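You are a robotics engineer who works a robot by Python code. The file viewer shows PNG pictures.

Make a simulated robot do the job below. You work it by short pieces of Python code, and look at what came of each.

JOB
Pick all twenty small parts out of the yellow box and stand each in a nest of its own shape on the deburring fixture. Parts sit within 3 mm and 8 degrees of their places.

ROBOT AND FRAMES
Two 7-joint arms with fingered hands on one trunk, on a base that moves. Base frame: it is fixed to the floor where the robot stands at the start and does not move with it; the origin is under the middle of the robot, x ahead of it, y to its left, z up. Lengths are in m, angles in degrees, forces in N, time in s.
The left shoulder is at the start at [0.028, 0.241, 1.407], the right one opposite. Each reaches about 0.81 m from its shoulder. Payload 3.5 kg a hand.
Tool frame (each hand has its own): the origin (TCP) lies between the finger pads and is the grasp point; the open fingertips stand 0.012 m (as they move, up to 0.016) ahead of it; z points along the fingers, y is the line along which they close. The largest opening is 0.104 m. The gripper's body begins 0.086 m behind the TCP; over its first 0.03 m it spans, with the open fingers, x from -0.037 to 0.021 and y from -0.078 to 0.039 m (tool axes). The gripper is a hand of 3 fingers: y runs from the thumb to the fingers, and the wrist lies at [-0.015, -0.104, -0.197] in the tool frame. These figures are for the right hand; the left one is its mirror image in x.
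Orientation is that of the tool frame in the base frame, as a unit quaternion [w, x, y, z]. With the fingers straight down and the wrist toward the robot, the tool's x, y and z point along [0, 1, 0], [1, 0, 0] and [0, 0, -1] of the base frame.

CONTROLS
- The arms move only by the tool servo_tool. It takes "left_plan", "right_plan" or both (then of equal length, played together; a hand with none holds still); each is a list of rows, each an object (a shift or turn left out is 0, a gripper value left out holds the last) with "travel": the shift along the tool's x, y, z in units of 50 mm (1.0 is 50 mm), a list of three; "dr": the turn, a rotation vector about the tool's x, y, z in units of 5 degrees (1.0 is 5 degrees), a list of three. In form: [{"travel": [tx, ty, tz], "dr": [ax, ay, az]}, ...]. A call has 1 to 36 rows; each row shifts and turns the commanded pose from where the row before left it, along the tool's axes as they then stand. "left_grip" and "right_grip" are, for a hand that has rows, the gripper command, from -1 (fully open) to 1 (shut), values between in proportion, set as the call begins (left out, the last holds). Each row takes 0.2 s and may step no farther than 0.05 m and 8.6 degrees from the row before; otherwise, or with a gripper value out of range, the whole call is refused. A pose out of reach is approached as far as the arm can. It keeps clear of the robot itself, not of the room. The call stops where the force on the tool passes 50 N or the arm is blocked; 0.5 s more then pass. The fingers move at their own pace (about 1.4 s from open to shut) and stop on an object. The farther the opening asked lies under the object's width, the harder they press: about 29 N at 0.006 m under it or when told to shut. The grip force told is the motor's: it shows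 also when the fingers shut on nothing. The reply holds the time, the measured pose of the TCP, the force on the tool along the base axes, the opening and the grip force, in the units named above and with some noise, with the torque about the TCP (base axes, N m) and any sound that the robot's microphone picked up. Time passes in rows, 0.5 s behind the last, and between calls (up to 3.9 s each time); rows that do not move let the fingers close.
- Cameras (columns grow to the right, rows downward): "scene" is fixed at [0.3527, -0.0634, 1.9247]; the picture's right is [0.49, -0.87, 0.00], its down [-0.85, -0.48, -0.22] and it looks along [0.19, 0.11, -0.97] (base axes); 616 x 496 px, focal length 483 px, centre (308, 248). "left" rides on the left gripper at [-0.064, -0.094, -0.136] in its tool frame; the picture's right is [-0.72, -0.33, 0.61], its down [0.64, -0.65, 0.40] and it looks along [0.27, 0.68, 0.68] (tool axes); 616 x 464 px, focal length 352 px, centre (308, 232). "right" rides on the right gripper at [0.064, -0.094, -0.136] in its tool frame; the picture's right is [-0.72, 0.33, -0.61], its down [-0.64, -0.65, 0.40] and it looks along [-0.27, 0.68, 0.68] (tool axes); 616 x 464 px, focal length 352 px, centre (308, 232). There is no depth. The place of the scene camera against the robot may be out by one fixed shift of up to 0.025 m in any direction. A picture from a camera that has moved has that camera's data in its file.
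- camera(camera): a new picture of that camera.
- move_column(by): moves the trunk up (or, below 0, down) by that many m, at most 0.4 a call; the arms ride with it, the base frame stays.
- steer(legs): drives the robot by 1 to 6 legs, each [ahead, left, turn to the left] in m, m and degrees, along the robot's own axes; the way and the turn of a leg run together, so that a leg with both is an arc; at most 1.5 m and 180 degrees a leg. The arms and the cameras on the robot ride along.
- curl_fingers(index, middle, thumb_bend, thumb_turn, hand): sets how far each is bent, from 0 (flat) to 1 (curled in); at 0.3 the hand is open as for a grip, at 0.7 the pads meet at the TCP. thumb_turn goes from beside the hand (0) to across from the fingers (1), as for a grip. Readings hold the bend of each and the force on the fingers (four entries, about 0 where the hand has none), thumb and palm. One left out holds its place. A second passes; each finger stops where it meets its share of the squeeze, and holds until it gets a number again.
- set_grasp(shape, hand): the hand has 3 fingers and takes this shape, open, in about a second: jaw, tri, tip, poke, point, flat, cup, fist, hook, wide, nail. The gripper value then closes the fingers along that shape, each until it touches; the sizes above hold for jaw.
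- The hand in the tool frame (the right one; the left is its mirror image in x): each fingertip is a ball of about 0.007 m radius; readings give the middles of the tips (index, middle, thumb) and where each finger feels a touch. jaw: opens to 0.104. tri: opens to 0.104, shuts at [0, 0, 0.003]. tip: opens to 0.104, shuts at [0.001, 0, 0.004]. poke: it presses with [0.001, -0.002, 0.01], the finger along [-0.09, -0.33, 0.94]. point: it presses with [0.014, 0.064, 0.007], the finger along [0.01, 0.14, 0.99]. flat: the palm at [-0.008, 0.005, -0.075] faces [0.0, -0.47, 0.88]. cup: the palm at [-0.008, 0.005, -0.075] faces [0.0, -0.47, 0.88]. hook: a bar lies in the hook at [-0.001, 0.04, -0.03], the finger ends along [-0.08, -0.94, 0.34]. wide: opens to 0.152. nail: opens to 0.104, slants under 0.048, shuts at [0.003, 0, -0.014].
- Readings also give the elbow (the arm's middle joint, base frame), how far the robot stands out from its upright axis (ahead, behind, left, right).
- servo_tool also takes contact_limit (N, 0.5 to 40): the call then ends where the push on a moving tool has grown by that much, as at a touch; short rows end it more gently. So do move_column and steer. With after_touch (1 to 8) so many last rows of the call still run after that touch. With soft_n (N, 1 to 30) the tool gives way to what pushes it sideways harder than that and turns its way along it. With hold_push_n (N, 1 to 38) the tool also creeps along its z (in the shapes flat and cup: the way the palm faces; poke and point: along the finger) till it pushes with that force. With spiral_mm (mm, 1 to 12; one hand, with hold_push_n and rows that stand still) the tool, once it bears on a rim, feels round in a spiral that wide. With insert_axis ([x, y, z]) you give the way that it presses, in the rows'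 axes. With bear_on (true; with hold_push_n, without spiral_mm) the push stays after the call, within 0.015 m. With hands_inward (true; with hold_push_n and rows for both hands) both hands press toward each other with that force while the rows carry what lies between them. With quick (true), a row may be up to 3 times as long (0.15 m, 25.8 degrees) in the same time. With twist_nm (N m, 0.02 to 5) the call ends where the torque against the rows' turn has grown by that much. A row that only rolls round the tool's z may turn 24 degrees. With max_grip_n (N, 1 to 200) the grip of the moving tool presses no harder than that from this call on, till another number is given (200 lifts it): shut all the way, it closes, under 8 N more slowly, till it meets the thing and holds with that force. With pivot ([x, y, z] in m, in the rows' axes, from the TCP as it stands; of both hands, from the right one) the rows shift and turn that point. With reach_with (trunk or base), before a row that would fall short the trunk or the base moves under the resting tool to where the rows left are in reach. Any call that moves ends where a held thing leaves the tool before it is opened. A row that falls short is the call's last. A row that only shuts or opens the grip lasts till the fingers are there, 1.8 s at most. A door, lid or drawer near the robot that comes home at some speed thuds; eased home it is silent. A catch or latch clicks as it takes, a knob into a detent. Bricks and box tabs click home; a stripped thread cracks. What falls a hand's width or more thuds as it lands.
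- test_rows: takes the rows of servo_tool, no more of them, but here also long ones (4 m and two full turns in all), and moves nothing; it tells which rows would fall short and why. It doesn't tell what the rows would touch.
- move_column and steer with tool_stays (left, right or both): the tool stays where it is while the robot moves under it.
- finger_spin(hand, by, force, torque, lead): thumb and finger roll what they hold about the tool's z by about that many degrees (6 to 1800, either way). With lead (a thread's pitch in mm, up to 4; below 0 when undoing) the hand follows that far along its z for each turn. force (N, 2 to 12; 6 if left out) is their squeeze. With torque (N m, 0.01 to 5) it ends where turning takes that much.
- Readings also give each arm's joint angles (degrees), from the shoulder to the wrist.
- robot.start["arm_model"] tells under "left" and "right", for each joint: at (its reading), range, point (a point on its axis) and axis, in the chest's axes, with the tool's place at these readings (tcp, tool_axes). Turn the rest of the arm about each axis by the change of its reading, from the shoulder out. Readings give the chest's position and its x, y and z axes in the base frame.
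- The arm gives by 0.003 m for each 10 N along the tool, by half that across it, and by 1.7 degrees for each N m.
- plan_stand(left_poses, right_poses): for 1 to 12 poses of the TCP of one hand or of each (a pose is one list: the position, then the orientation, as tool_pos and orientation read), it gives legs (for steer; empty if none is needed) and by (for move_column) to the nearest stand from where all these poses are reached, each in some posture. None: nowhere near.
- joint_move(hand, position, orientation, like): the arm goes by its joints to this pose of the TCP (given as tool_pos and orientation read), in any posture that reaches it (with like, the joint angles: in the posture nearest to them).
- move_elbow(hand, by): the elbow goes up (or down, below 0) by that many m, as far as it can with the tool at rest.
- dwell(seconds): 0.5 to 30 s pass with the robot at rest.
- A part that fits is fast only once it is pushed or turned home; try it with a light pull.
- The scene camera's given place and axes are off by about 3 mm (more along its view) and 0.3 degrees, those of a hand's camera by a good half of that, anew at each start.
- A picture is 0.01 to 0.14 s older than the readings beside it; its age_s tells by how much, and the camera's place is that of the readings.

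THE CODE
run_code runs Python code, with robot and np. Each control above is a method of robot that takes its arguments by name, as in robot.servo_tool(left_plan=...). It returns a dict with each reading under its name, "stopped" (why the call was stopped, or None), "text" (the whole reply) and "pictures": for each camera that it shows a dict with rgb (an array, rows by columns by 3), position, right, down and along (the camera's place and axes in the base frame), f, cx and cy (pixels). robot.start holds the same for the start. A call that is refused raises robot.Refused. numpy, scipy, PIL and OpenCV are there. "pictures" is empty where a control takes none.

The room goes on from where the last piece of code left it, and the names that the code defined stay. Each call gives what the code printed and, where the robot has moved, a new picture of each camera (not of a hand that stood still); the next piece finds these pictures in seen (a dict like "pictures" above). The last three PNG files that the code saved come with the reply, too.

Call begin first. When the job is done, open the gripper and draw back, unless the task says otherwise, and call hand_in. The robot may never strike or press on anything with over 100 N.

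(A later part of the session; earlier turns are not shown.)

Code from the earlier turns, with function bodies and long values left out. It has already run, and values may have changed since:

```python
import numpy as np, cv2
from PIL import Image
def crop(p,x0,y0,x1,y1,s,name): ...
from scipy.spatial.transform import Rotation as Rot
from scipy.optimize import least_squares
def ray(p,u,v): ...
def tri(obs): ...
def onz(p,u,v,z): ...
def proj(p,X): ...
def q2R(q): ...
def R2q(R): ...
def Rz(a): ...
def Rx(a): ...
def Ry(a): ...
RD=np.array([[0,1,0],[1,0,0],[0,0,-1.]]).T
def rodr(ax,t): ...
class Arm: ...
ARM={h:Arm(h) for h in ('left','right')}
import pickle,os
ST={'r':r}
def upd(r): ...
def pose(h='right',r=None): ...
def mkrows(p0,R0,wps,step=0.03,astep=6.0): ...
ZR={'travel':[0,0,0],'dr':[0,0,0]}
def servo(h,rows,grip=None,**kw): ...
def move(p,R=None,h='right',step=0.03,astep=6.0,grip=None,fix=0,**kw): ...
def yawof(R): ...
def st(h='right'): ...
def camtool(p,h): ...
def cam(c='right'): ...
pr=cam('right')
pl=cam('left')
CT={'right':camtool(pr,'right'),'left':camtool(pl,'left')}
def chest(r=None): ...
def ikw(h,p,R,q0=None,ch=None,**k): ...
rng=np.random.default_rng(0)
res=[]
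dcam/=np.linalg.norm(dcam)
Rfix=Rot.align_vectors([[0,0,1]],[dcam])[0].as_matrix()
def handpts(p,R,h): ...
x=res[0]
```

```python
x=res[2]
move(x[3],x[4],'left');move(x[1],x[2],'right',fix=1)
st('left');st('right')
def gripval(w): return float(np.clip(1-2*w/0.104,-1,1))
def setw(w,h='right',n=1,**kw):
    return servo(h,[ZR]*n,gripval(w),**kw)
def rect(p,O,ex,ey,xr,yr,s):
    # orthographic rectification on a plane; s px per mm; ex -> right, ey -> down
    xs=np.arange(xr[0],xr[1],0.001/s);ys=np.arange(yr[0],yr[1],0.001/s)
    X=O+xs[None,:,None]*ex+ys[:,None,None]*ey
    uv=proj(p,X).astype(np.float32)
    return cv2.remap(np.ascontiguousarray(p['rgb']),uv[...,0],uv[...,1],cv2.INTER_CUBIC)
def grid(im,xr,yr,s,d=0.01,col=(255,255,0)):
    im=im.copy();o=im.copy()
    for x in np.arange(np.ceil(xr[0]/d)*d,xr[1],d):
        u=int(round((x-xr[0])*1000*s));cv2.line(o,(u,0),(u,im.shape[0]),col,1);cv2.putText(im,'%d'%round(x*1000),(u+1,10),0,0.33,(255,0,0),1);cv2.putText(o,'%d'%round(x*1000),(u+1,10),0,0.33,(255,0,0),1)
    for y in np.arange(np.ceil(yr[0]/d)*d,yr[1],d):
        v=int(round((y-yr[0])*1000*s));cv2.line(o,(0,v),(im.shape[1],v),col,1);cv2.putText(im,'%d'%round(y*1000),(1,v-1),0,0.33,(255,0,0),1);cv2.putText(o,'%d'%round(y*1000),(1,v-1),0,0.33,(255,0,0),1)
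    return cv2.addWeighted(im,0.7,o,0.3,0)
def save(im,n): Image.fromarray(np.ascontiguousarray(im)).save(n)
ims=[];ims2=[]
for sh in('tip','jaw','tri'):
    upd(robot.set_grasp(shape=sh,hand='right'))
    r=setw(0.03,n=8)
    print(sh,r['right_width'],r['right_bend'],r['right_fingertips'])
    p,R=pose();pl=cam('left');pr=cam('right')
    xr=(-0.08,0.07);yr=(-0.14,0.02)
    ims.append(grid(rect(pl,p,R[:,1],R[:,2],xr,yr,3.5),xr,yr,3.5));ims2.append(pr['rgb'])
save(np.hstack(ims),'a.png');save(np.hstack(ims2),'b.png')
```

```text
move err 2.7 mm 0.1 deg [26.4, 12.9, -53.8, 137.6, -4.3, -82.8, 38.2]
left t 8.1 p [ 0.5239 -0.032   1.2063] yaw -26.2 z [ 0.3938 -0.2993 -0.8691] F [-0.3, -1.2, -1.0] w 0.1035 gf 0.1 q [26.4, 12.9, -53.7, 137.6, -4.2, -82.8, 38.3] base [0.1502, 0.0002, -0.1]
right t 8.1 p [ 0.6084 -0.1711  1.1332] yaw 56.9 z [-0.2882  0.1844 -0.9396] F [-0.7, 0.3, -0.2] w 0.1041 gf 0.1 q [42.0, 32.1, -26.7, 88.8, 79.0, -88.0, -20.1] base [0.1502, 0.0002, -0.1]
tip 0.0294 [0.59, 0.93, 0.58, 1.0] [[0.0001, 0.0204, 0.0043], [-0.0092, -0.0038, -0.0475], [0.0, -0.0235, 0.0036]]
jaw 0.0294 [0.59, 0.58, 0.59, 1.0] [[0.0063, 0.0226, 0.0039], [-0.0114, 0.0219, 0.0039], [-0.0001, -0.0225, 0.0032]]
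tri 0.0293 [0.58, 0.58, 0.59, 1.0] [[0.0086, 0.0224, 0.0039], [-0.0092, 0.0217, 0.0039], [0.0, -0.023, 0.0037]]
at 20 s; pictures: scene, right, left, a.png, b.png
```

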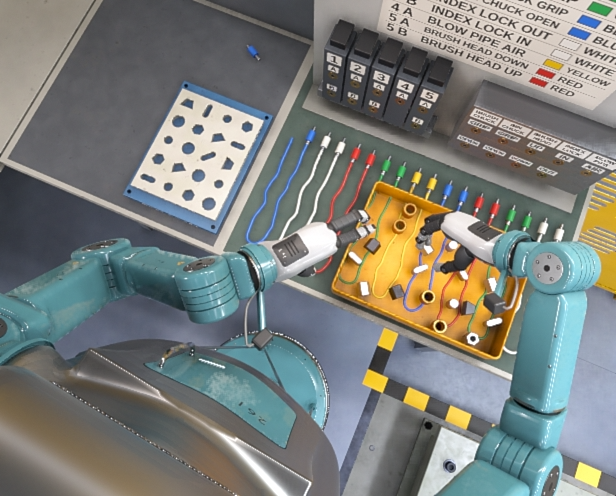

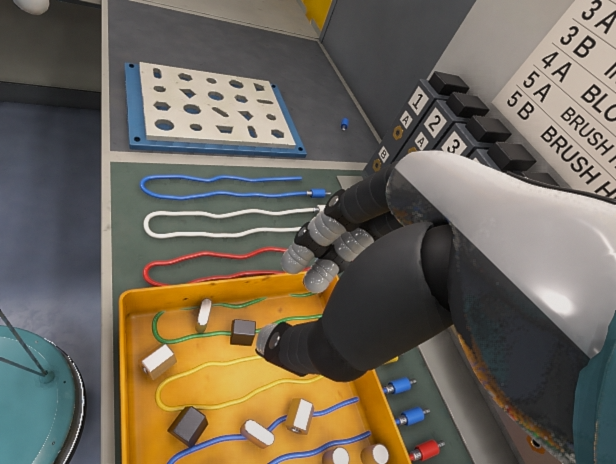

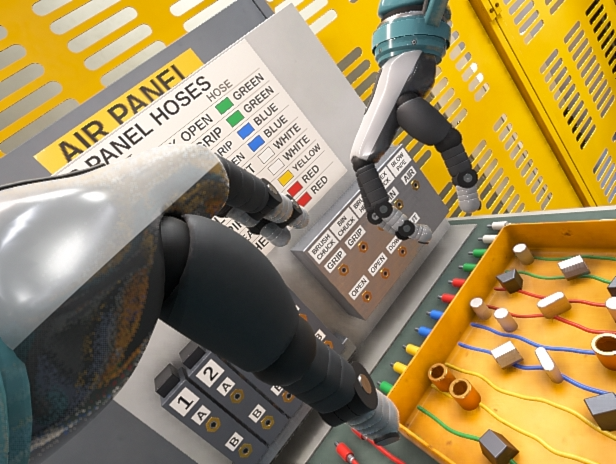

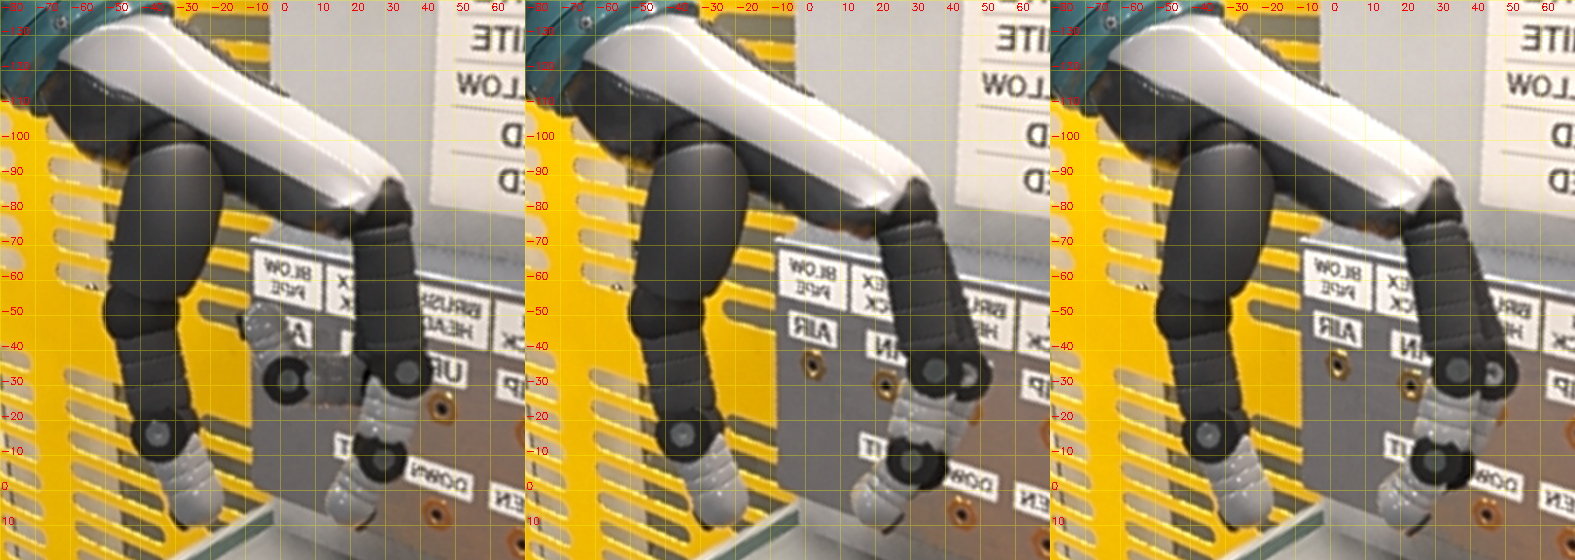

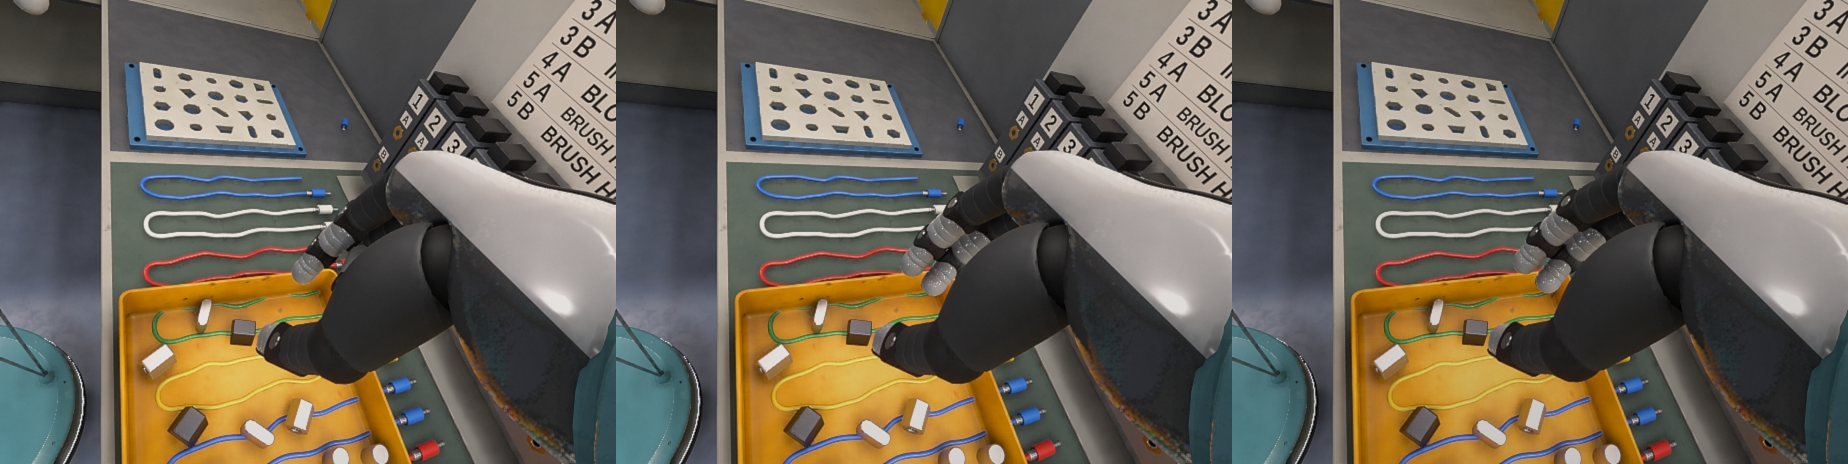

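```python
p,R=pose('left')
move(p+[-0.02,0.17,0.0],R,'left')
p,R=pose('left')
RL=Rz(-70)@R
print(ikw('left',p,RL))
print(robot.test_rows(left_plan=mkrows(p,R,[(p,RL)]))['text'])
move(p,RL,'left');st('left')
```

```text
move err 125.6 mm 0.1 deg [23.8, 22.1, -48.5, 143.7, 1.6, -80.2, 38.5]
(array([ 50.9688,  34.252 , -51.0918, 102.9108, 110.208 , -63.0423, -47.917 ]), np.float64(2.2479990012738235e-05))
every row is in reach
left fingertips at the last pose, as now bent (base frame): [[0.508, -0.038, 1.232], [0.524, -0.042, 1.23], [0.525, 0.063, 1.174]]
left t 23.8 p [0.5205 0.0127 1.2067] yaw -96.7 z [-0.1481 -0.4795 -0.865 ] F [0.1, -0.1, 0.5] w 0.1035 gf 0.1 q [49.5, 33.2, -48.7, 102.8, 109.3, -64.9, -47.9] base [0.1502, 0.0002, -0.1]
at 24 s; pictures: scene, left
```

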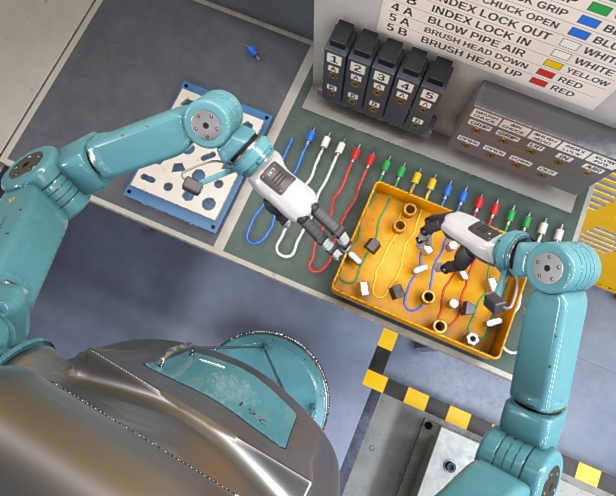

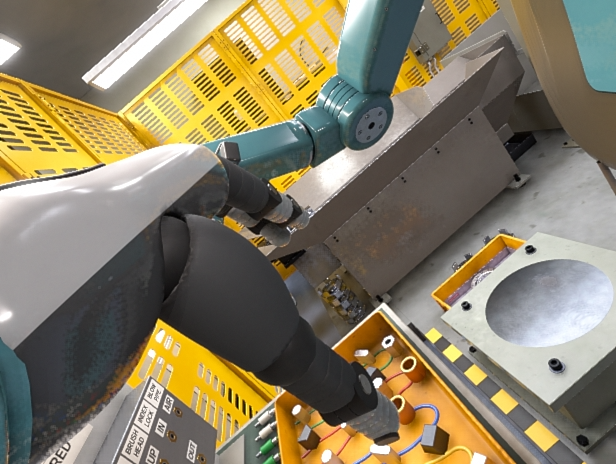

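```python
class MoveErr(Exception):pass
def move(p,R=None,h='right',step=0.03,astep=6.0,grip=None,fix=0,tol=0.004,**kw):
    p0,R0=pose(h)
    if R is None:R=R0
    p=np.array(p,float)
    rows=mkrows(p0,R0,[(p,R)],step,astep)
    for i in range(0,len(rows),36):
        r=servo(h,rows[i:i+36],grip,**kw)
        if r['stopped']:
            if 'contact_limit' in kw: return r
            raise MoveErr(r['stopped'])
    for k in range(fix):
        p0,R0=pose(h)
        e=np.linalg.norm(p0-p);a=np.degrees(Rot.from_matrix(R0.T@R).magnitude())
        if e<0.0003 and a<0.25:break
        if e>0.01 or a>4: break
        r=servo(h,mkrows(p0,R0,[(p,R)],step,astep),None,**kw)
    p0,R0=pose(h)
    e=np.linalg.norm(p0-p);a=np.degrees(Rot.from_matrix(R0.T@R).magnitude())
    if e>tol or a>2: raise MoveErr('move err %.1f mm %.1f deg %s'%(e*1e3,a,r[h+'_joint angles']))
    return r
def RY(yaw): return Rz(yaw)@RD
move([0.64,0.2,1.13],RY(-40),'left')
move([0.6,0.5,1.13],RY(0),'left');st('left')
move([0.6,-0.25,1.1],RY(10));st()
r=upd(robot.move_column(by=-0.08));st();print(r['chest position'],r['chest axes'])
```

```text
left t 29.1 p [0.6016 0.499  1.1279] yaw 0.0 z [ 0.0042 -0.0071 -1.    ] F [0.4, -0.4, -0.2] w 0.1035 gf 0.1 q [36.9, 85.0, -47.2, 97.0, 75.3, -42.9, 15.7] base [0.1502, 0.0002, -0.1]
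right t 31.5 p [ 0.601  -0.251   1.1003] yaw 10.1 z [ 0.0064  0.0077 -1.    ] F [0.2, 0.0, -0.3] w 0.0293 gf 0.1 q [21.9, 42.5, -23.6, 119.5, 34.1, -80.4, 27.7] base [0.1502, 0.0002, -0.1]
right t 33.0 p [ 0.6008 -0.251   1.0208] yaw 10.3 z [ 0.0038  0.0046 -1.    ] F [0.1, -0.2, 0.2] w 0.0293 gf 0.1 q [21.0, 42.4, -21.9, 121.7, 33.6, -81.1, 27.6] base [0.1502, 0.0002, -0.1]
[0.1699, 0.0003, 1.3307] [[0.9988, 0.0, -0.0495], [0.0, 1.0, 0.0], [0.0495, 0.0, 0.9988]]
at 33 s; pictures: scene, right, left
```

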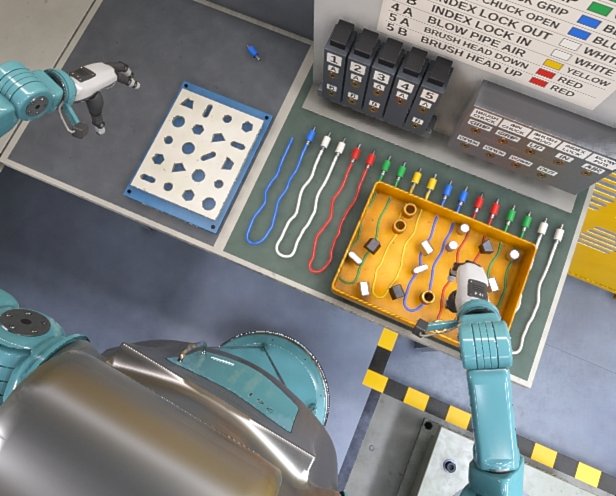

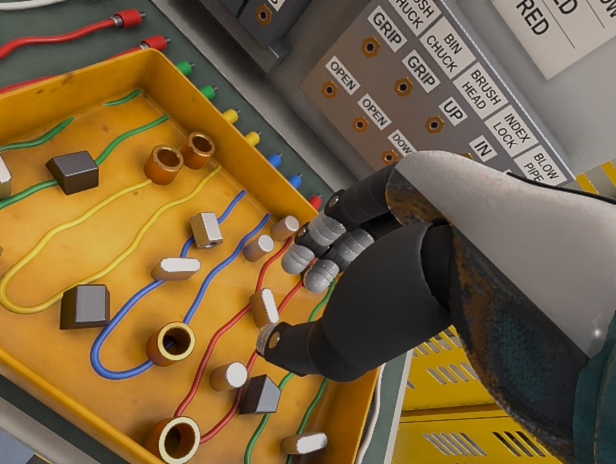

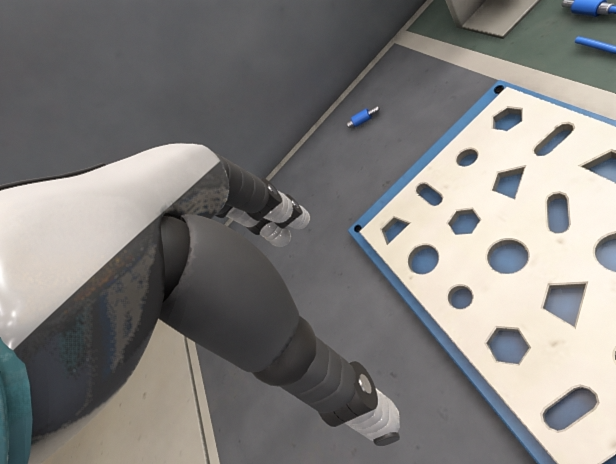

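```python
BOX=[]
views=[((0.58,-0.38,0.98),10),((0.68,-0.38,0.98),20),((0.68,-0.27,0.98),20),((0.58,-0.27,0.98),10),((0.56,-0.15,0.98),10),((0.68,-0.15,0.98),20),
((0.68,-0.1,0.98),65),((0.6,-0.16,0.98),70),((0.68,-0.25,0.98),70),((0.62,-0.33,0.98),65),((0.64,-0.3,0.98),-35),((0.62,-0.16,0.98),-35)]
for p,y in views:
    q,e=ikw('right',p,RY(y));print(p,y,np.round(q),round(e,4))
```

```text
(0.58, -0.38, 0.98) 10 [  1.  57.  -5. 113.  49. -60.  13.] 0.0
(0.68, -0.38, 0.98) 20 [ 30.  47. -20.  85.  58. -62. -11.] 0.0
(0.68, -0.27, 0.98) 20 [ 31.  38. -27.  96.  43. -67.   5.] 0.0
(0.58, -0.27, 0.98) 10 [ 12.  47. -21. 122.  32. -72.  28.] 0.0
(0.56, -0.15, 0.98) 10 [ 24.  35. -43. 126.  17. -85.  44.] 0.0
(0.68, -0.15, 0.98) 20 [ 38.  27. -39.  97.  30. -72.  20.] 0.0
(0.68, -0.1, 0.98) 65 [ 49.  23. -45.  78.  65. -69. -32.] 0.0
(0.6, -0.16, 0.98) 70 [ 37.  39. -40. 100.  71. -70. -34.] 0.0
(0.68, -0.25, 0.98) 70 [ 48.  37. -37.  71.  81. -75. -57.] 0.0
(0.62, -0.33, 0.98) 65 [ 33.  51. -27.  84.  86. -73. -56.] 0.0
(0.64, -0.3, 0.98) -35 [ 29.  37. -33. 108.  11. -94.  67.] 0.0002
(0.62, -0.16, 0.98) -35 [ 18.  -6. -20. 107. -31. -99.  44.] 0.0002
at 33 s; pictures: none, as the robot has not moved
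```

```python
def settle(t=0.5): return upd(robot.dwell(seconds=t))
def shot(c='right'):
    settle();return cam(c)
for p,y in views:
    try:
        move(p,RY(y))
    except MoveErr as e: print(e);break
    BOX.append(shot());st()
def mosaic(L,n=3,s=1.0):
    ims=[cv2.resize(p['rgb'] if isinstance(p,dict) else p,None,fx=s,fy=s,interpolation=cv2.INTER_AREA) if s!=1 else (p['rgb'] if isinstance(p,dict) else p) for p in L]
    while len(ims)%n:ims.append(np.zeros_like(ims[0]))
    return np.vstack([np.hstack(ims[i:i+n]) for i in range(0,len(ims),n)])
save(mosaic(BOX[:6]),'a.png');save(mosaic(BOX[6:]),'b.png')
```

```text
right t 35.0 p [ 0.5797 -0.3779  0.9794] yaw 9.7 z [-0.0046  0.0039 -1.    ] F [-0.2, 0.6, 0.2] w 0.0293 gf 0.0 q [1.2, 58.1, -6.2, 112.7, 48.9, -59.4, 14.8] base [0.1502, 0.0002, -0.1]
right t 36.8 p [ 0.6787 -0.3805  0.9798] yaw 20.0 z [ 0.0033 -0.0023 -1.    ] F [-0.4, 0.3, 0.9] w 0.0293 gf 0.0 q [29.8, 47.8, -20.4, 85.6, 58.1, -62.0, -10.9] base [0.1502, 0.0002, -0.1]
right t 38.8 p [ 0.6802 -0.2706  0.9798] yaw 20.0 z [ 0.0021 -0.0039 -1.    ] F [0.1, 0.3, -0.1] w 0.0293 gf 0.0 q [31.9, 38.6, -27.2, 95.5, 43.1, -67.4, 5.5] base [0.1502, 0.0002, -0.1]
right t 40.4 p [ 0.5804 -0.2706  0.9809] yaw 10.1 z [-0.0033  0.0054 -1.    ] F [0.4, -0.4, -0.9] w 0.0293 gf 0.1 q [12.2, 46.0, -19.7, 121.6, 32.8, -73.4, 26.9] base [0.1502, 0.0002, -0.1]
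right t 42.4 p [ 0.5593 -0.1513  0.981 ] yaw 10.1 z [-0.0026 -0.0031 -1.    ] F [0.5, -0.8, 0.5] w 0.0293 gf 0.0 q [18.3, 29.0, -35.1, 126.1, 13.7, -87.7, 35.6] base [0.1502, 0.0002, -0.1]
move err 4.1 mm 0.2 deg [35.5, 23.7, -34.7, 97.1, 27.8, -74.3, 16.8]
Traceback (most recent call last):
  File "code13", line 14, in <module>
    save(mosaic(BOX[:6]),'a.png');save(mosaic(BOX[6:]),'b.png')
                                       ~~~~~~^^^^^^^^^
  File "code13", line 13, in mosaic
    return np.vstack([np.hstack(ims[i:i+n]) for i in range(0,len(ims),n)])
           ~~~~~~~~~^^^^^^^^^^^^^^^^^^^^^^^^^^^^^^^^^^^^^^^^^^^^^^^^^^^^^^
ValueError: need at least one array to concatenate
at 44 s; pictures: scene, right, a.png
```

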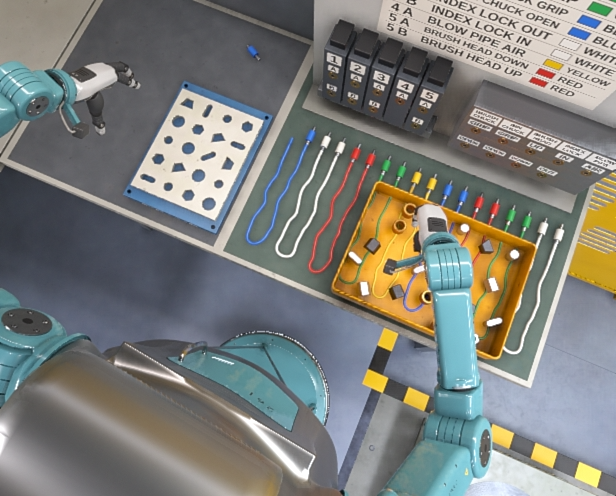

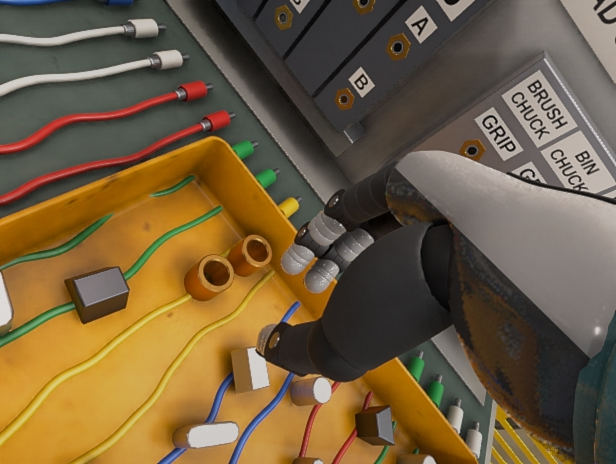

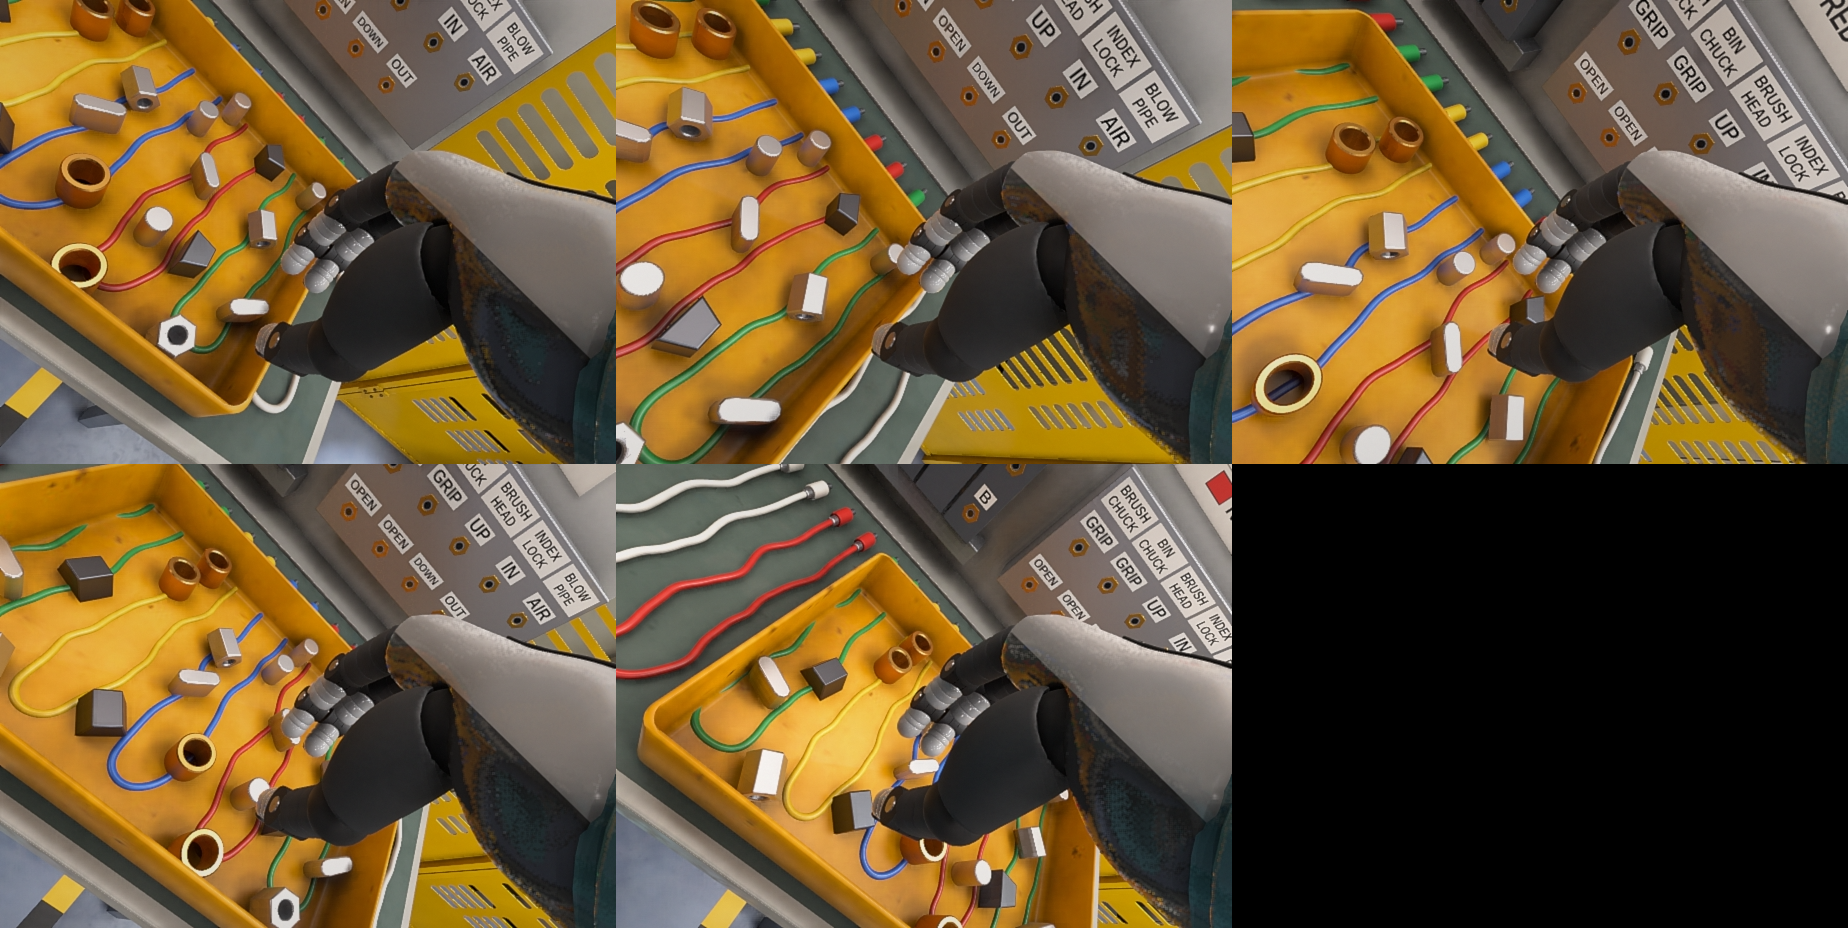

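```python
settle();st()
def move(p,R=None,h='right',step=0.03,astep=6.0,grip=None,fix=0,tol=0.006,**kw):
    p0,R0=pose(h)
    if R is None:R=R0
    p=np.array(p,float)
    rows=mkrows(p0,R0,[(p,R)],step,astep)
    if 'contact_limit' not in kw: rows=rows+[ZR]*2
    for i in range(0,len(rows),36):
        r=servo(h,rows[i:i+36],grip,**kw)
        if r['stopped']:
            if 'contact_limit' in kw: return r
            raise MoveErr(r['stopped'])
    for k in range(fix):
        p0,R0=pose(h)
        e=np.linalg.norm(p0-p);a=np.degrees(Rot.from_matrix(R0.T@R).magnitude())
        if e<0.0003 and a<0.25:break
        if e>0.01 or a>4: break
        r=servo(h,mkrows(p0,R0,[(p,R)],step,astep)+[ZR]*2,None,**kw)
    p0,R0=pose(h)
    e=np.linalg.norm(p0-p);a=np.degrees(Rot.from_matrix(R0.T@R).magnitude())
    if e>tol or a>2: raise MoveErr('move err %.1f mm %.1f deg %s'%(e*1e3,a,r[h+'_joint angles']))
    return r
for p,y in views[5:]:
    try:
        move(p,RY(y))
    except MoveErr as e: print(e);break
    BOX.append(shot());st()
save(mosaic(BOX[6:]),'b.png')
```

```text
right t 44.7 p [ 0.6793 -0.1489  0.9763] yaw 20.0 z [ 0.0028  0.0005 -1.    ] F [-0.1, -0.8, -0.4] w 0.0293 gf 0.0 q [35.5, 23.7, -34.7, 97.1, 27.8, -74.3, 16.8] base [0.1502, 0.0002, -0.1]
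right t 45.9 p [ 0.6819 -0.1499  0.9823] yaw 20.0 z [ 0.0028  0.0005 -1.    ] F [0.2, -0.2, -0.1] w 0.0293 gf 0.2 q [35.9, 23.7, -34.6, 97.1, 28.1, -74.8, 16.7] base [0.1502, 0.0002, -0.1]
right t 48.5 p [ 0.6795 -0.1009  0.9819] yaw 65.0 z [-0.0043 -0.0011 -1.    ] F [-0.7, -0.4, 0.2] w 0.0293 gf 0.0 q [47.3, 21.1, -40.4, 78.4, 61.8, -71.9, -33.5] base [0.1502, 0.0002, -0.1]
right t 50.4 p [ 0.5988 -0.1578  0.9779] yaw 69.9 z [ 0.0023  0.0016 -1.    ] F [0.1, -0.7, 0.2] w 0.0293 gf 0.0 q [34.8, 36.2, -35.8, 99.9, 68.2, -73.4, -34.4] base [0.1502, 0.0002, -0.1]
right t 52.4 p [ 0.6817 -0.2506  0.9799] yaw 69.9 z [ 0.  0. -1.] F [0.0, -0.2, 0.2] w 0.0293 gf 0.1 q [46.6, 34.7, -32.8, 70.8, 77.6, -77.3, -57.4] base [0.1502, 0.0002, -0.1]
right t 54.3 p [ 0.619  -0.3298  0.9793] yaw 65.3 z [ 0.0015 -0.0024 -1.    ] F [-0.3, -1.2, 0.2] w 0.0293 gf 0.1 q [32.2, 49.5, -24.1, 84.5, 84.4, -75.2, -56.4] base [0.1502, 0.0002, -0.1]
right t 59.0 p [ 0.6404 -0.3007  0.9801] yaw -35.1 z [ 0.0045  0.0001 -1.    ] F [0.3, 0.4, 0.0] w 0.0293 gf 0.0 q [24.7, 29.7, -24.1, 108.4, 4.4, -96.0, 58.7] base [0.1502, 0.0002, -0.1]
right t 61.1 p [ 0.621  -0.1607  0.9803] yaw -35.2 z [-0.0063  0.0035 -1.    ] F [-0.1, -0.7, -0.2] w 0.0293 gf 0.1 q [29.2, 13.1, -38.4, 107.3, -9.0, -107.9, 66.5] base [0.1502, 0.0002, -0.1]
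at 61 s; pictures: scene, right, b.png
```

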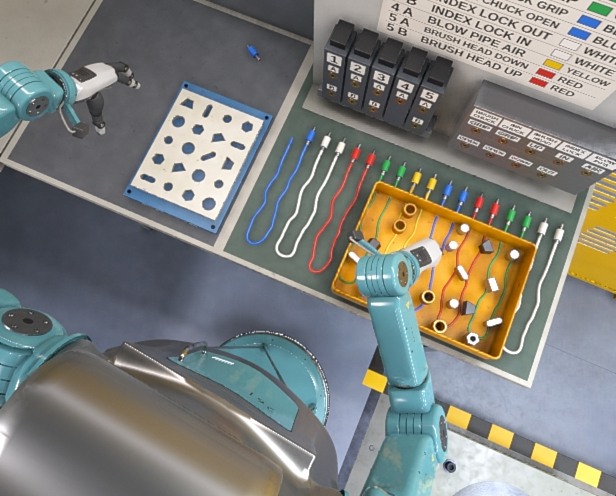

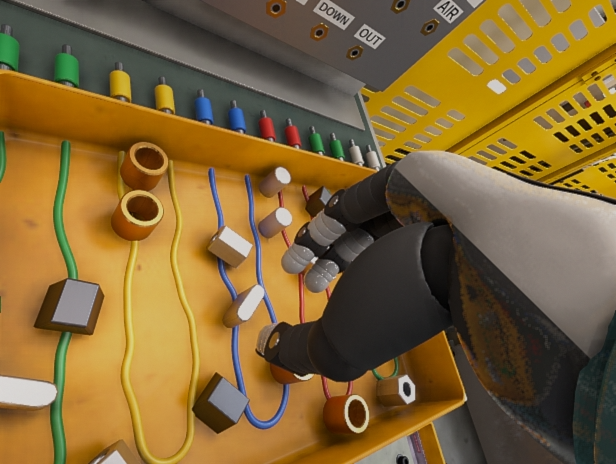

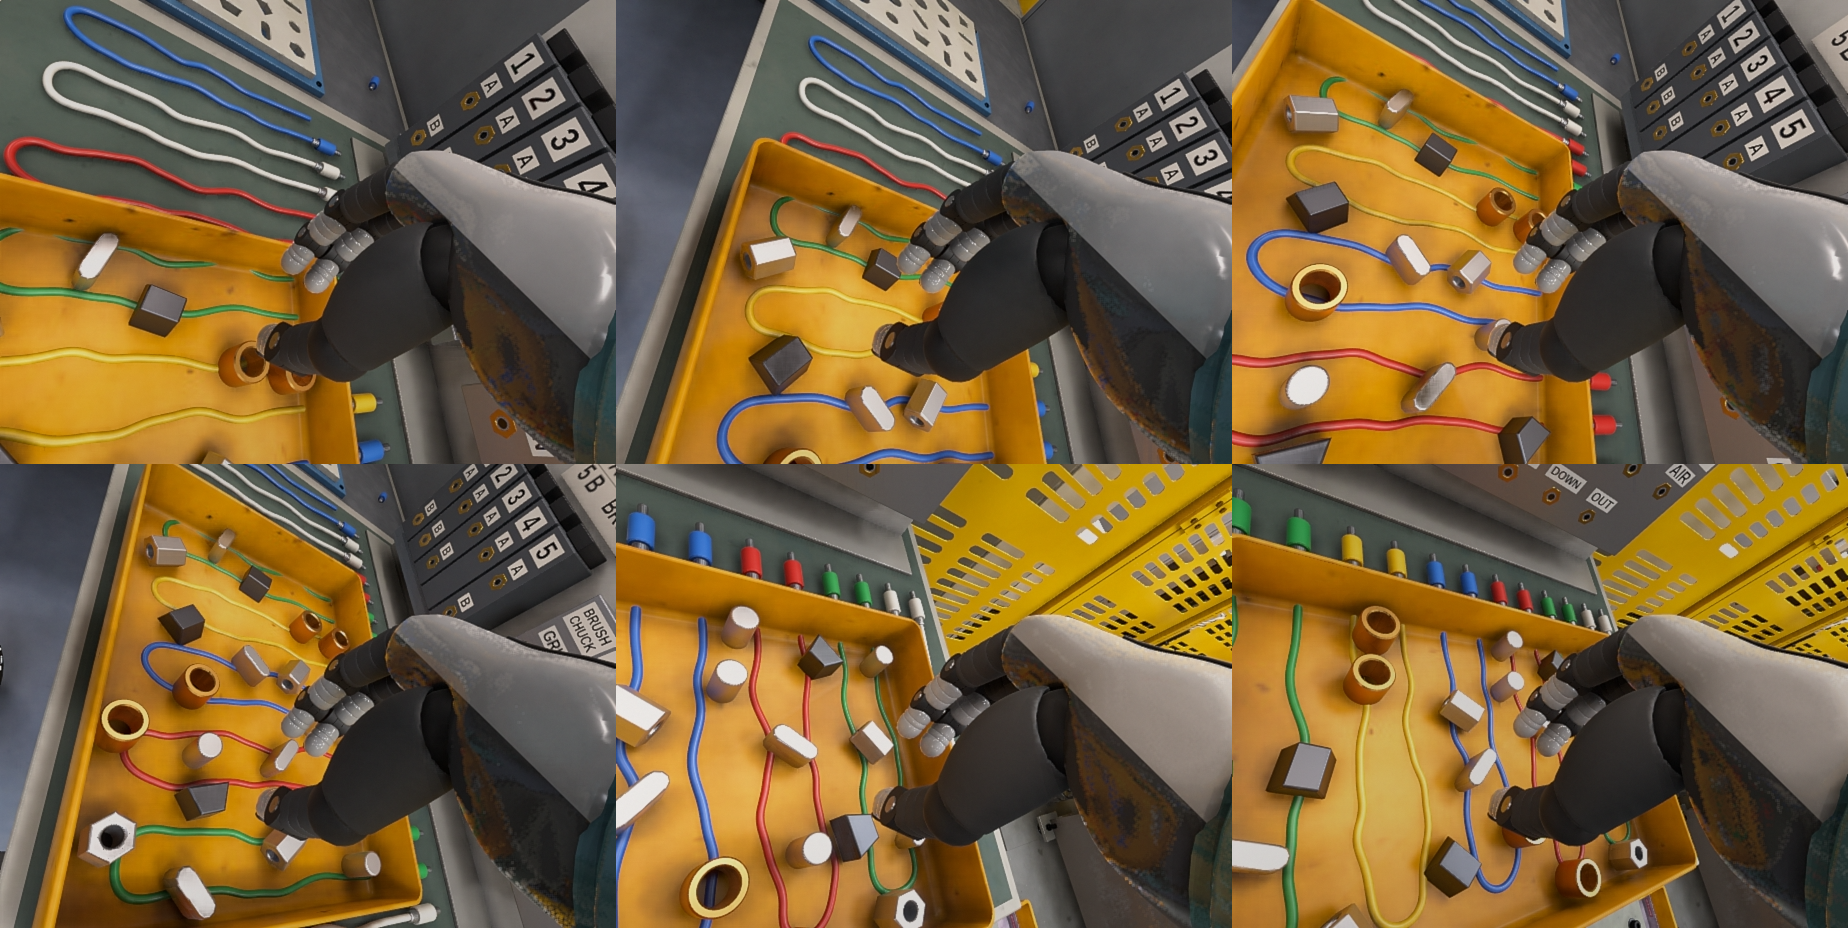

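```python
pickle.dump(BOX,open('box.pkl','wb'))
HM=np.full((464,616),255,np.uint8)
cv2.fillPoly(HM,[np.array([(616,195),(560,180),(480,160),(430,143),(395,150),(380,168),(330,190),(305,215),(275,255),(280,280),(300,300),(300,315),(255,320),(248,360),(300,385),(355,392),(400,362),(450,335),(480,390),(530,445),(550,464),(616,464)])],0)
sift=cv2.SIFT_create(contrastThreshold=0.02)
def feats(p):
    g=cv2.cvtColor(p['rgb'],cv2.COLOR_RGB2GRAY);g=cv2.resize(g,None,fx=2,fy=2,interpolation=cv2.INTER_CUBIC)
    k,d=sift.detectAndCompute(g,cv2.resize(HM,None,fx=2,fy=2))
    return (np.array([x.pt for x in k])-0.25+0.5)/2-0.5,d
FE=[feats(p) for p in BOX]
bf=cv2.BFMatcher()
M=[]
for i in range(len(BOX)):
    for j in range(i+1,len(BOX)):
        for a,b in bf.knnMatch(FE[i][1],FE[j][1],k=2):
            if a.distance<0.7*b.distance:
                u=FE[i][0][a.queryIdx];v=FE[j][0][a.trainIdx]
                X,rs=tri([(BOX[i],*u),(BOX[j],*v)])
                if rs.max()<0.003 and X[2]>0.84 and X[2]<1.2 and X[0]>0.4:M.append((i,j,*u,*v))
M=np.array(M);print(len(M))
def camRP(p): return np.array(p['position'],float),Rot.from_matrix(np.array([p['right'],p['down'],p['along']]).T).as_matrix()
CP=[camRP(p) for p in BOX]
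def epi(x,per=False):
    dR=Rot.from_rotvec(x[3:6]).as_matrix()
    Ps=np.array([c[0]+c[1]@x[:3] for c in CP]);Rs=np.array([c[1]@dR for c in CP])
    if per:
        d=x[8:].reshape(-1,6);Ps=Ps+d[:,:3];Rs=Rot.from_rotvec(d[:,3:]).as_matrix()@Rs
    f=351.8*(1+x[6])
    def rr(idx,uv):
        n=(uv-[307.5,231.5])/f;n=n*(1+x[7]*(n**2).sum(1))[:,None]
        d=np.einsum('nij,nj->ni',Rs[idx],np.c_[n,np.ones(len(n))]);return d/np.linalg.norm(d,axis=1)[:,None]
    i=M[:,0].astype(int);j=M[:,1].astype(int)
    a=rr(i,M[:,2:4]);b=rr(j,M[:,4:6]);t=Ps[j]-Ps[i];t/=np.linalg.norm(t,axis=1)[:,None]
    e=np.einsum('ni,ni->n',t,np.cross(a,b))/np.sqrt((np.cross(t,a)**2).sum(1)+(np.cross(t,b)**2).sum(1))*f
    return e
print('before',np.median(np.abs(epi(np.zeros(8)))))
s=least_squares(lambda x:np.r_[epi(x),x[:3]/0.002*0.3,x[3:6]/0.004*0.3],np.zeros(8),loss='soft_l1',f_scale=0.4,x_scale=1e-3);print(s.x,np.median(np.abs(epi(s.x))))
n=len(BOX)
s2=least_squares(lambda x:np.r_[epi(x,True),x[:3]/0.002*0.3,x[3:6]/0.004*0.3,x[8:]/np.tile([3e-4]*3+[1e-3]*3,n)*0.3],np.zeros(8+6*n),loss='soft_l1',f_scale=0.4,x_scale=1e-3);print(s2.x[:8],np.median(np.abs(epi(s2.x,True))));print(s2.x[8:].reshape(-1,6)*1e3)
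for p in BOX: print(camtool(p,'right')[0]*1e3,Rot.from_matrix(camtool(p,'right')[1]@CT['right'][1].T).as_rotvec()*1e3)
```

```text
3684
before 0.6964212382663273
[ 0.0023 -0.0015 -0.0031  0.0049  0.0056 -0.0008 -0.0286 -0.0278] 0.7770797419750122
[ 0.0038  0.0001  0.002   0.0117 -0.0021 -0.0001 -0.0332 -0.0123] 0.2533374040927138
[[  3.1989  -2.7381   5.7126  -0.9977  19.2201   2.2085]
 [ -0.2472  -0.5281  -0.6559   1.8579  -0.8857   0.2673]
 [ -0.2498   5.0183  -0.6242  -5.3202  -1.8341 -11.5337]
 [  1.5892   2.2579   3.0098  -3.      11.8342  -2.3513]
 [  2.1627   2.0456   6.3443  -2.1686  16.4743  -3.5377]
 [ -0.3395   0.0854   0.2638   0.3479  -2.2957   0.0424]
 [ -1.952    0.0755  -0.9579   2.7574  -9.6002   1.383 ]
 [  1.3486  -1.1818   2.1034  -0.1556   6.1474   6.4348]
 [  1.568   -1.0738  -1.8576   5.3341  -2.6909  -0.8291]
 [ -0.8522   1.6136   1.7449 -10.0906   0.7474  -7.4647]
 [ -2.0039  -0.738   -1.0379   9.2206  -4.5112   7.72  ]
 [ -0.1281   0.0912  -1.4786   7.5523  -4.7066   1.5126]]
[  65.6486  -95.362  -135.2323] [-0.9245 -1.7027  0.5586]
[  65.0481  -93.4193 -135.7287] [ 1.9966 -1.4699  1.4446]
[  65.3878  -94.4183 -135.9526] [ 2.4102 -0.6616  2.7596]
[  64.2198  -94.2159 -135.4066] [1.9177 1.8987 3.1687]
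[  65.5223  -93.7722 -133.3817] [0.6592 1.6686 2.3698]
[  65.7507  -94.7795 -134.3967] [-1.2715  2.5348  1.3919]
[  65.283   -92.6429 -132.9134] [1.5995 2.1754 2.7683]
[  64.0357  -94.8425 -135.624 ] [0.0822 1.0518 3.8923]
[  65.1032  -94.296  -134.8   ] [ 0.5579 -1.6179  2.1811]
[  63.8423  -94.2416 -136.6088] [ 0.5953 -0.3204  1.3503]
[  64.422   -94.2296 -134.7728] [0.8004 1.0616 0.8848]
[  63.606   -95.5401 -134.2691] [ 0.3991 -1.7119  1.0214]
at 61 s; pictures: none, as the robot has not moved
```

```python
L=[shot() for i in range(8)]
for p in L: print(p['tp']*1e3,p['r']['right_orientation'],np.array(p['position'])*1e3,np.array(p['along']),p['r']['right_joint angles'])
im=[]
for i in (0,2,6,10):
    a=BOX[i]['rgb'].copy();e=epi(np.zeros(8))
    for m,ee in zip(M,e):
        for k,uv in((m[0],m[2:4]),(m[1],m[4:6])):
            if k==i:cv2.circle(a,(int(uv[0]),int(uv[1])),2,(0,255,0) if abs(ee)<1 else (255,0,0),-1)
    im.append(a)
save(mosaic(im,2),'a.png')
```

```text
[ 621.  -160.7  980.2] [-0.003, 0.888, 0.46, -0.002] [ 580.5  -54.1 1115.1] [ 0.3983 -0.6132 -0.6822] [29.2, 13.1, -38.4, 107.3, -8.9, -107.9, 66.5]
[ 621.  -160.7  980.2] [-0.003, 0.888, 0.46, -0.002] [ 580.5  -54.1 1115.2] [ 0.3983 -0.6132 -0.6821] [29.2, 13.1, -38.4, 107.3, -8.9, -107.9, 66.5]
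[ 621.  -160.7  980.3] [-0.003, 0.888, 0.46, -0.002] [ 580.5  -54.1 1115.2] [ 0.3983 -0.6132 -0.6821] [29.2, 13.1, -38.4, 107.3, -8.9, -107.9, 66.5]
[ 621.  -160.7  980.3] [-0.003, 0.888, 0.46, -0.002] [ 580.5  -54.1 1115.2] [ 0.3983 -0.6132 -0.6822] [29.2, 13.1, -38.4, 107.3, -8.9, -107.9, 66.5]
[ 621.  -160.7  980.3] [-0.003, 0.888, 0.46, -0.002] [ 580.5  -54.1 1115.2] [ 0.3983 -0.6132 -0.6822] [29.2, 13.1, -38.4, 107.3, -8.9, -107.9, 66.5]
[ 621.  -160.7  980.3] [-0.003, 0.888, 0.46, -0.002] [ 580.5  -54.1 1115.2] [ 0.3983 -0.6132 -0.6822] [29.2, 13.1, -38.4, 107.3, -8.9, -107.9, 66.5]
[ 621.  -160.7  980.3] [-0.003, 0.888, 0.46, -0.002] [ 580.5  -54.1 1115.2] [ 0.3983 -0.6132 -0.6822] [29.2, 13.1, -38.4, 107.3, -8.9, -107.9, 66.5]
[ 621.  -160.7  980.3] [-0.003, 0.888, 0.46, -0.002] [ 580.5  -54.1 1115.2] [ 0.3983 -0.6132 -0.6821] [29.2, 13.1, -38.4, 107.3, -8.9, -107.9, 66.5]
at 65 s; pictures: scene, a.png
```

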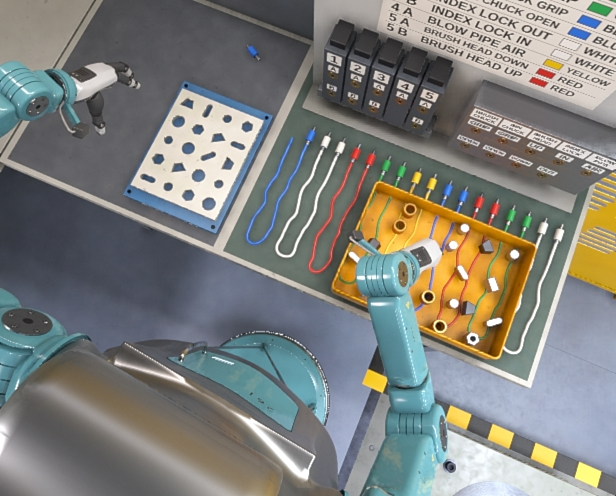

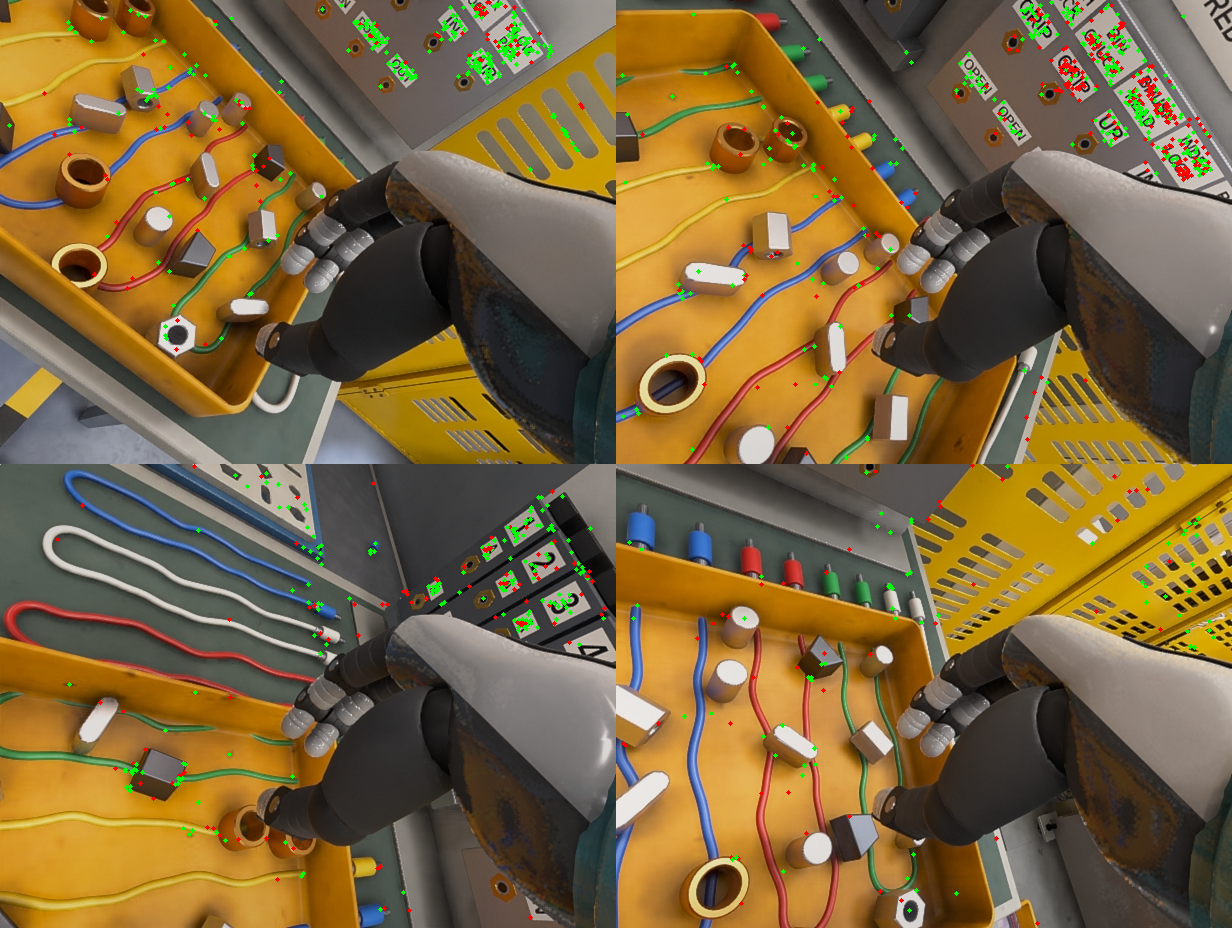

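```python
ct=[camtool(p,'right') for p in BOX]
c0=np.mean([c[0] for c in ct],0);R0=Rot.from_matrix([c[1] for c in ct]).mean().as_matrix()
print(c0,R0)
def fkw(r,h='right'):
    pc,Rc=chest(r);p,R,_,_=ARM[h].fk(r[h+'_joint angles']);return pc+Rc@p,Rc@R
src={'cam':[camRP(p) for p in BOX],'tool':[(p['tp']+p['tR']@c0,p['tR']@R0) for p in BOX],'fk':[(lambda a:(a[0]+a[1]@c0,a[1]@R0))(fkw(p['r'])) for p in BOX]}
for p in BOX:
    a=fkw(p['r']);print((a[0]-p['tp'])*1e3,(a[0]+a[1]@c0-p['position'])*1e3,Rot.from_matrix(a[1]@p['tR'].T).as_rotvec()*1e3, p['r']['chest position'])
for k,v in src.items():
    CP=v
    for free in (0,1):
        s=least_squares(lambda x:np.r_[epi(x*1e-3),x[:3]/2*0.3,x[3:6]/4*0.3,x[6:]*(0.003 if free else 10)],np.zeros(8),loss='cauchy',f_scale=0.4)
        print(k,np.median(np.abs(epi(np.zeros(8)))),s.x,np.median(np.abs(epi(s.x*1e-3))),s.cost)
CP=src['cam']
s2=least_squares(lambda x:np.r_[epi(x*1e-3,True),x[:3]/2*0.3,x[3:6]/4*0.3,x[6:8]*0.01,x[8:]/np.tile([.5]*3+[1.5]*3,n)*0.3],np.zeros(8+6*n),loss='cauchy',f_scale=0.4);print(s2.x[:8],np.median(np.abs(epi(s2.x*1e-3,True))));print(s2.x[8:].reshape(-1,6))
```

```text
[ 0.0648 -0.0943 -0.1349] [[-0.7184 -0.6412 -0.2697]
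 [ 0.3262 -0.653   0.6835]
 [-0.6144  0.4031  0.6783]]
[1.0194 0.3583 0.4857] [ 1.8978 -0.2127 -0.0771] [-1.3143 -1.7801  1.0805] [0.1703, 0.0004, 1.3306]
[ 1.574  -0.0533  1.1394] [ 1.0181 -0.131   0.4061] [-2.1974  1.2303 -1.3215] [0.1702, 0.0003, 1.3306]
[1.5063 0.3043 1.5809] [ 1.6119 -0.119   0.3822] [-0.8751 -1.3236  0.376 ] [0.1703, 0.0003, 1.3306]
[-0.175   0.2431 -0.5854] [-0.1612  0.94   -0.9387] [-1.2617  1.7782  0.5096] [0.169, -0.0001, 1.3271]
[ 0.3117  1.6299 -1.9956] [-0.3082  0.6589 -0.5477] [ 1.2435 -1.5079  0.2279] [0.169, -0.0002, 1.3271]
[-0.928   0.4664 -0.9582] [-0.1463 -0.3101 -0.3926] [ 0.7405  0.1394 -0.3319] [0.1687, -0.0005, 1.3273]
[-0.184   0.4447 -2.2005] [-0.5825 -0.9394 -0.136 ] [-0.2888  0.35   -2.8909] [0.1687, -0.0005, 1.3273]
[ 0.7814 -0.9298 -0.3493] [ 0.1141 -0.0821 -1.089 ] [ 0.0696 -0.3723 -0.9406] [0.1687, -0.0005, 1.3273]
[-0.6914 -0.3899  0.3517] [-0.6398 -0.6807  0.2453] [ 2.3433 -0.8014 -1.4781] [0.1686, -0.0005, 1.3273]
[ 1.0007 -1.272   0.6764] [-0.0931 -1.0445 -1.1883] [ 0.9889 -1.2156 -0.206 ] [0.1688, -0.0004, 1.3273]
[-0.637  -0.2837 -0.1349] [-0.2836  0.0511  0.1069] [ 0.507   0.8834 -0.6805] [0.1688, -0.0005, 1.3269]
[-1.6068 -0.5148 -0.505 ] [ 0.0231  0.1034 -0.1468] [-2.7736  0.2614  1.0592] [0.1687, -0.0006, 1.327]
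cam 0.6964212382663273 [ 1.3221 -0.1934 -4.5317  3.741  -2.7593 -3.0773  0.0026 -0.0032] 0.6298508193065593 512.1755032120043
cam 0.6964212382663273 [ 1.801  -0.2466 -8.1805  6.1385  0.0093 -2.9205  6.1825 -3.837 ] 0.6067406260247753 509.9542179572123
tool 0.7387387797721812 [-34.1808  23.9326  36.774   -5.1978  -5.5935   4.7807   0.001   -0.0006] 0.5049107012450651 512.9633983319221
tool 0.7387387797721812 [-35.3586  24.6708  37.8867  -5.153   -5.3846   4.7963   0.5144  -0.0114] 0.5055032918069223 512.9336200878942
fk 0.7740651616950933 [-3.6666  2.2439  0.1442  2.9914  3.0791 -0.828  -0.005  -0.0023] 0.7571553663318108 581.9432402532921
fk 0.7740651616950933 [ -0.6529   0.664    2.7814   0.7048   0.3039  -1.2745 -22.2887 -17.9512] 0.6965097404158813 574.0291329308184
[-0.8352  1.533  -1.8526  4.1214 -1.2825 10.8581 -4.369  -2.1927] 0.1564886806898132
[[  3.5415  -2.7759   8.3477  -0.6497  21.3879   4.8958]
 [ -0.459   -0.399    0.6453   0.3488   0.0337  -0.1867]
 [ -0.0525   0.1831   0.312    1.7332  -4.1452  -0.6188]
 [  2.4535   0.2611   5.9247  -1.19    12.7996   3.2534]
 [  3.1798   0.3825  11.0665   0.1418  18.5581   0.4194]
 [  0.177   -0.2048  -0.0586   0.0087  -9.5358  -1.8131]
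 [ -0.6819  -0.1536  -0.8133   4.7932 -16.0131  -0.4503]
 [  2.3093   0.8774   4.4503  -0.19     1.0816   3.5156]
 [ -0.2753  -0.2182  -0.1415   6.9493  -8.6168  -1.7171]
 [  0.6558  -0.1034   2.6752  -1.0657  -0.2529   0.32  ]
 [  0.1184   1.5585  -1.6213   0.2501   0.7143  -1.1297]
 [ -0.3698  -2.4273  -1.4307   4.1592  -6.5235   1.5391]]
at 65 s; pictures: none, as the robot has not moved
```

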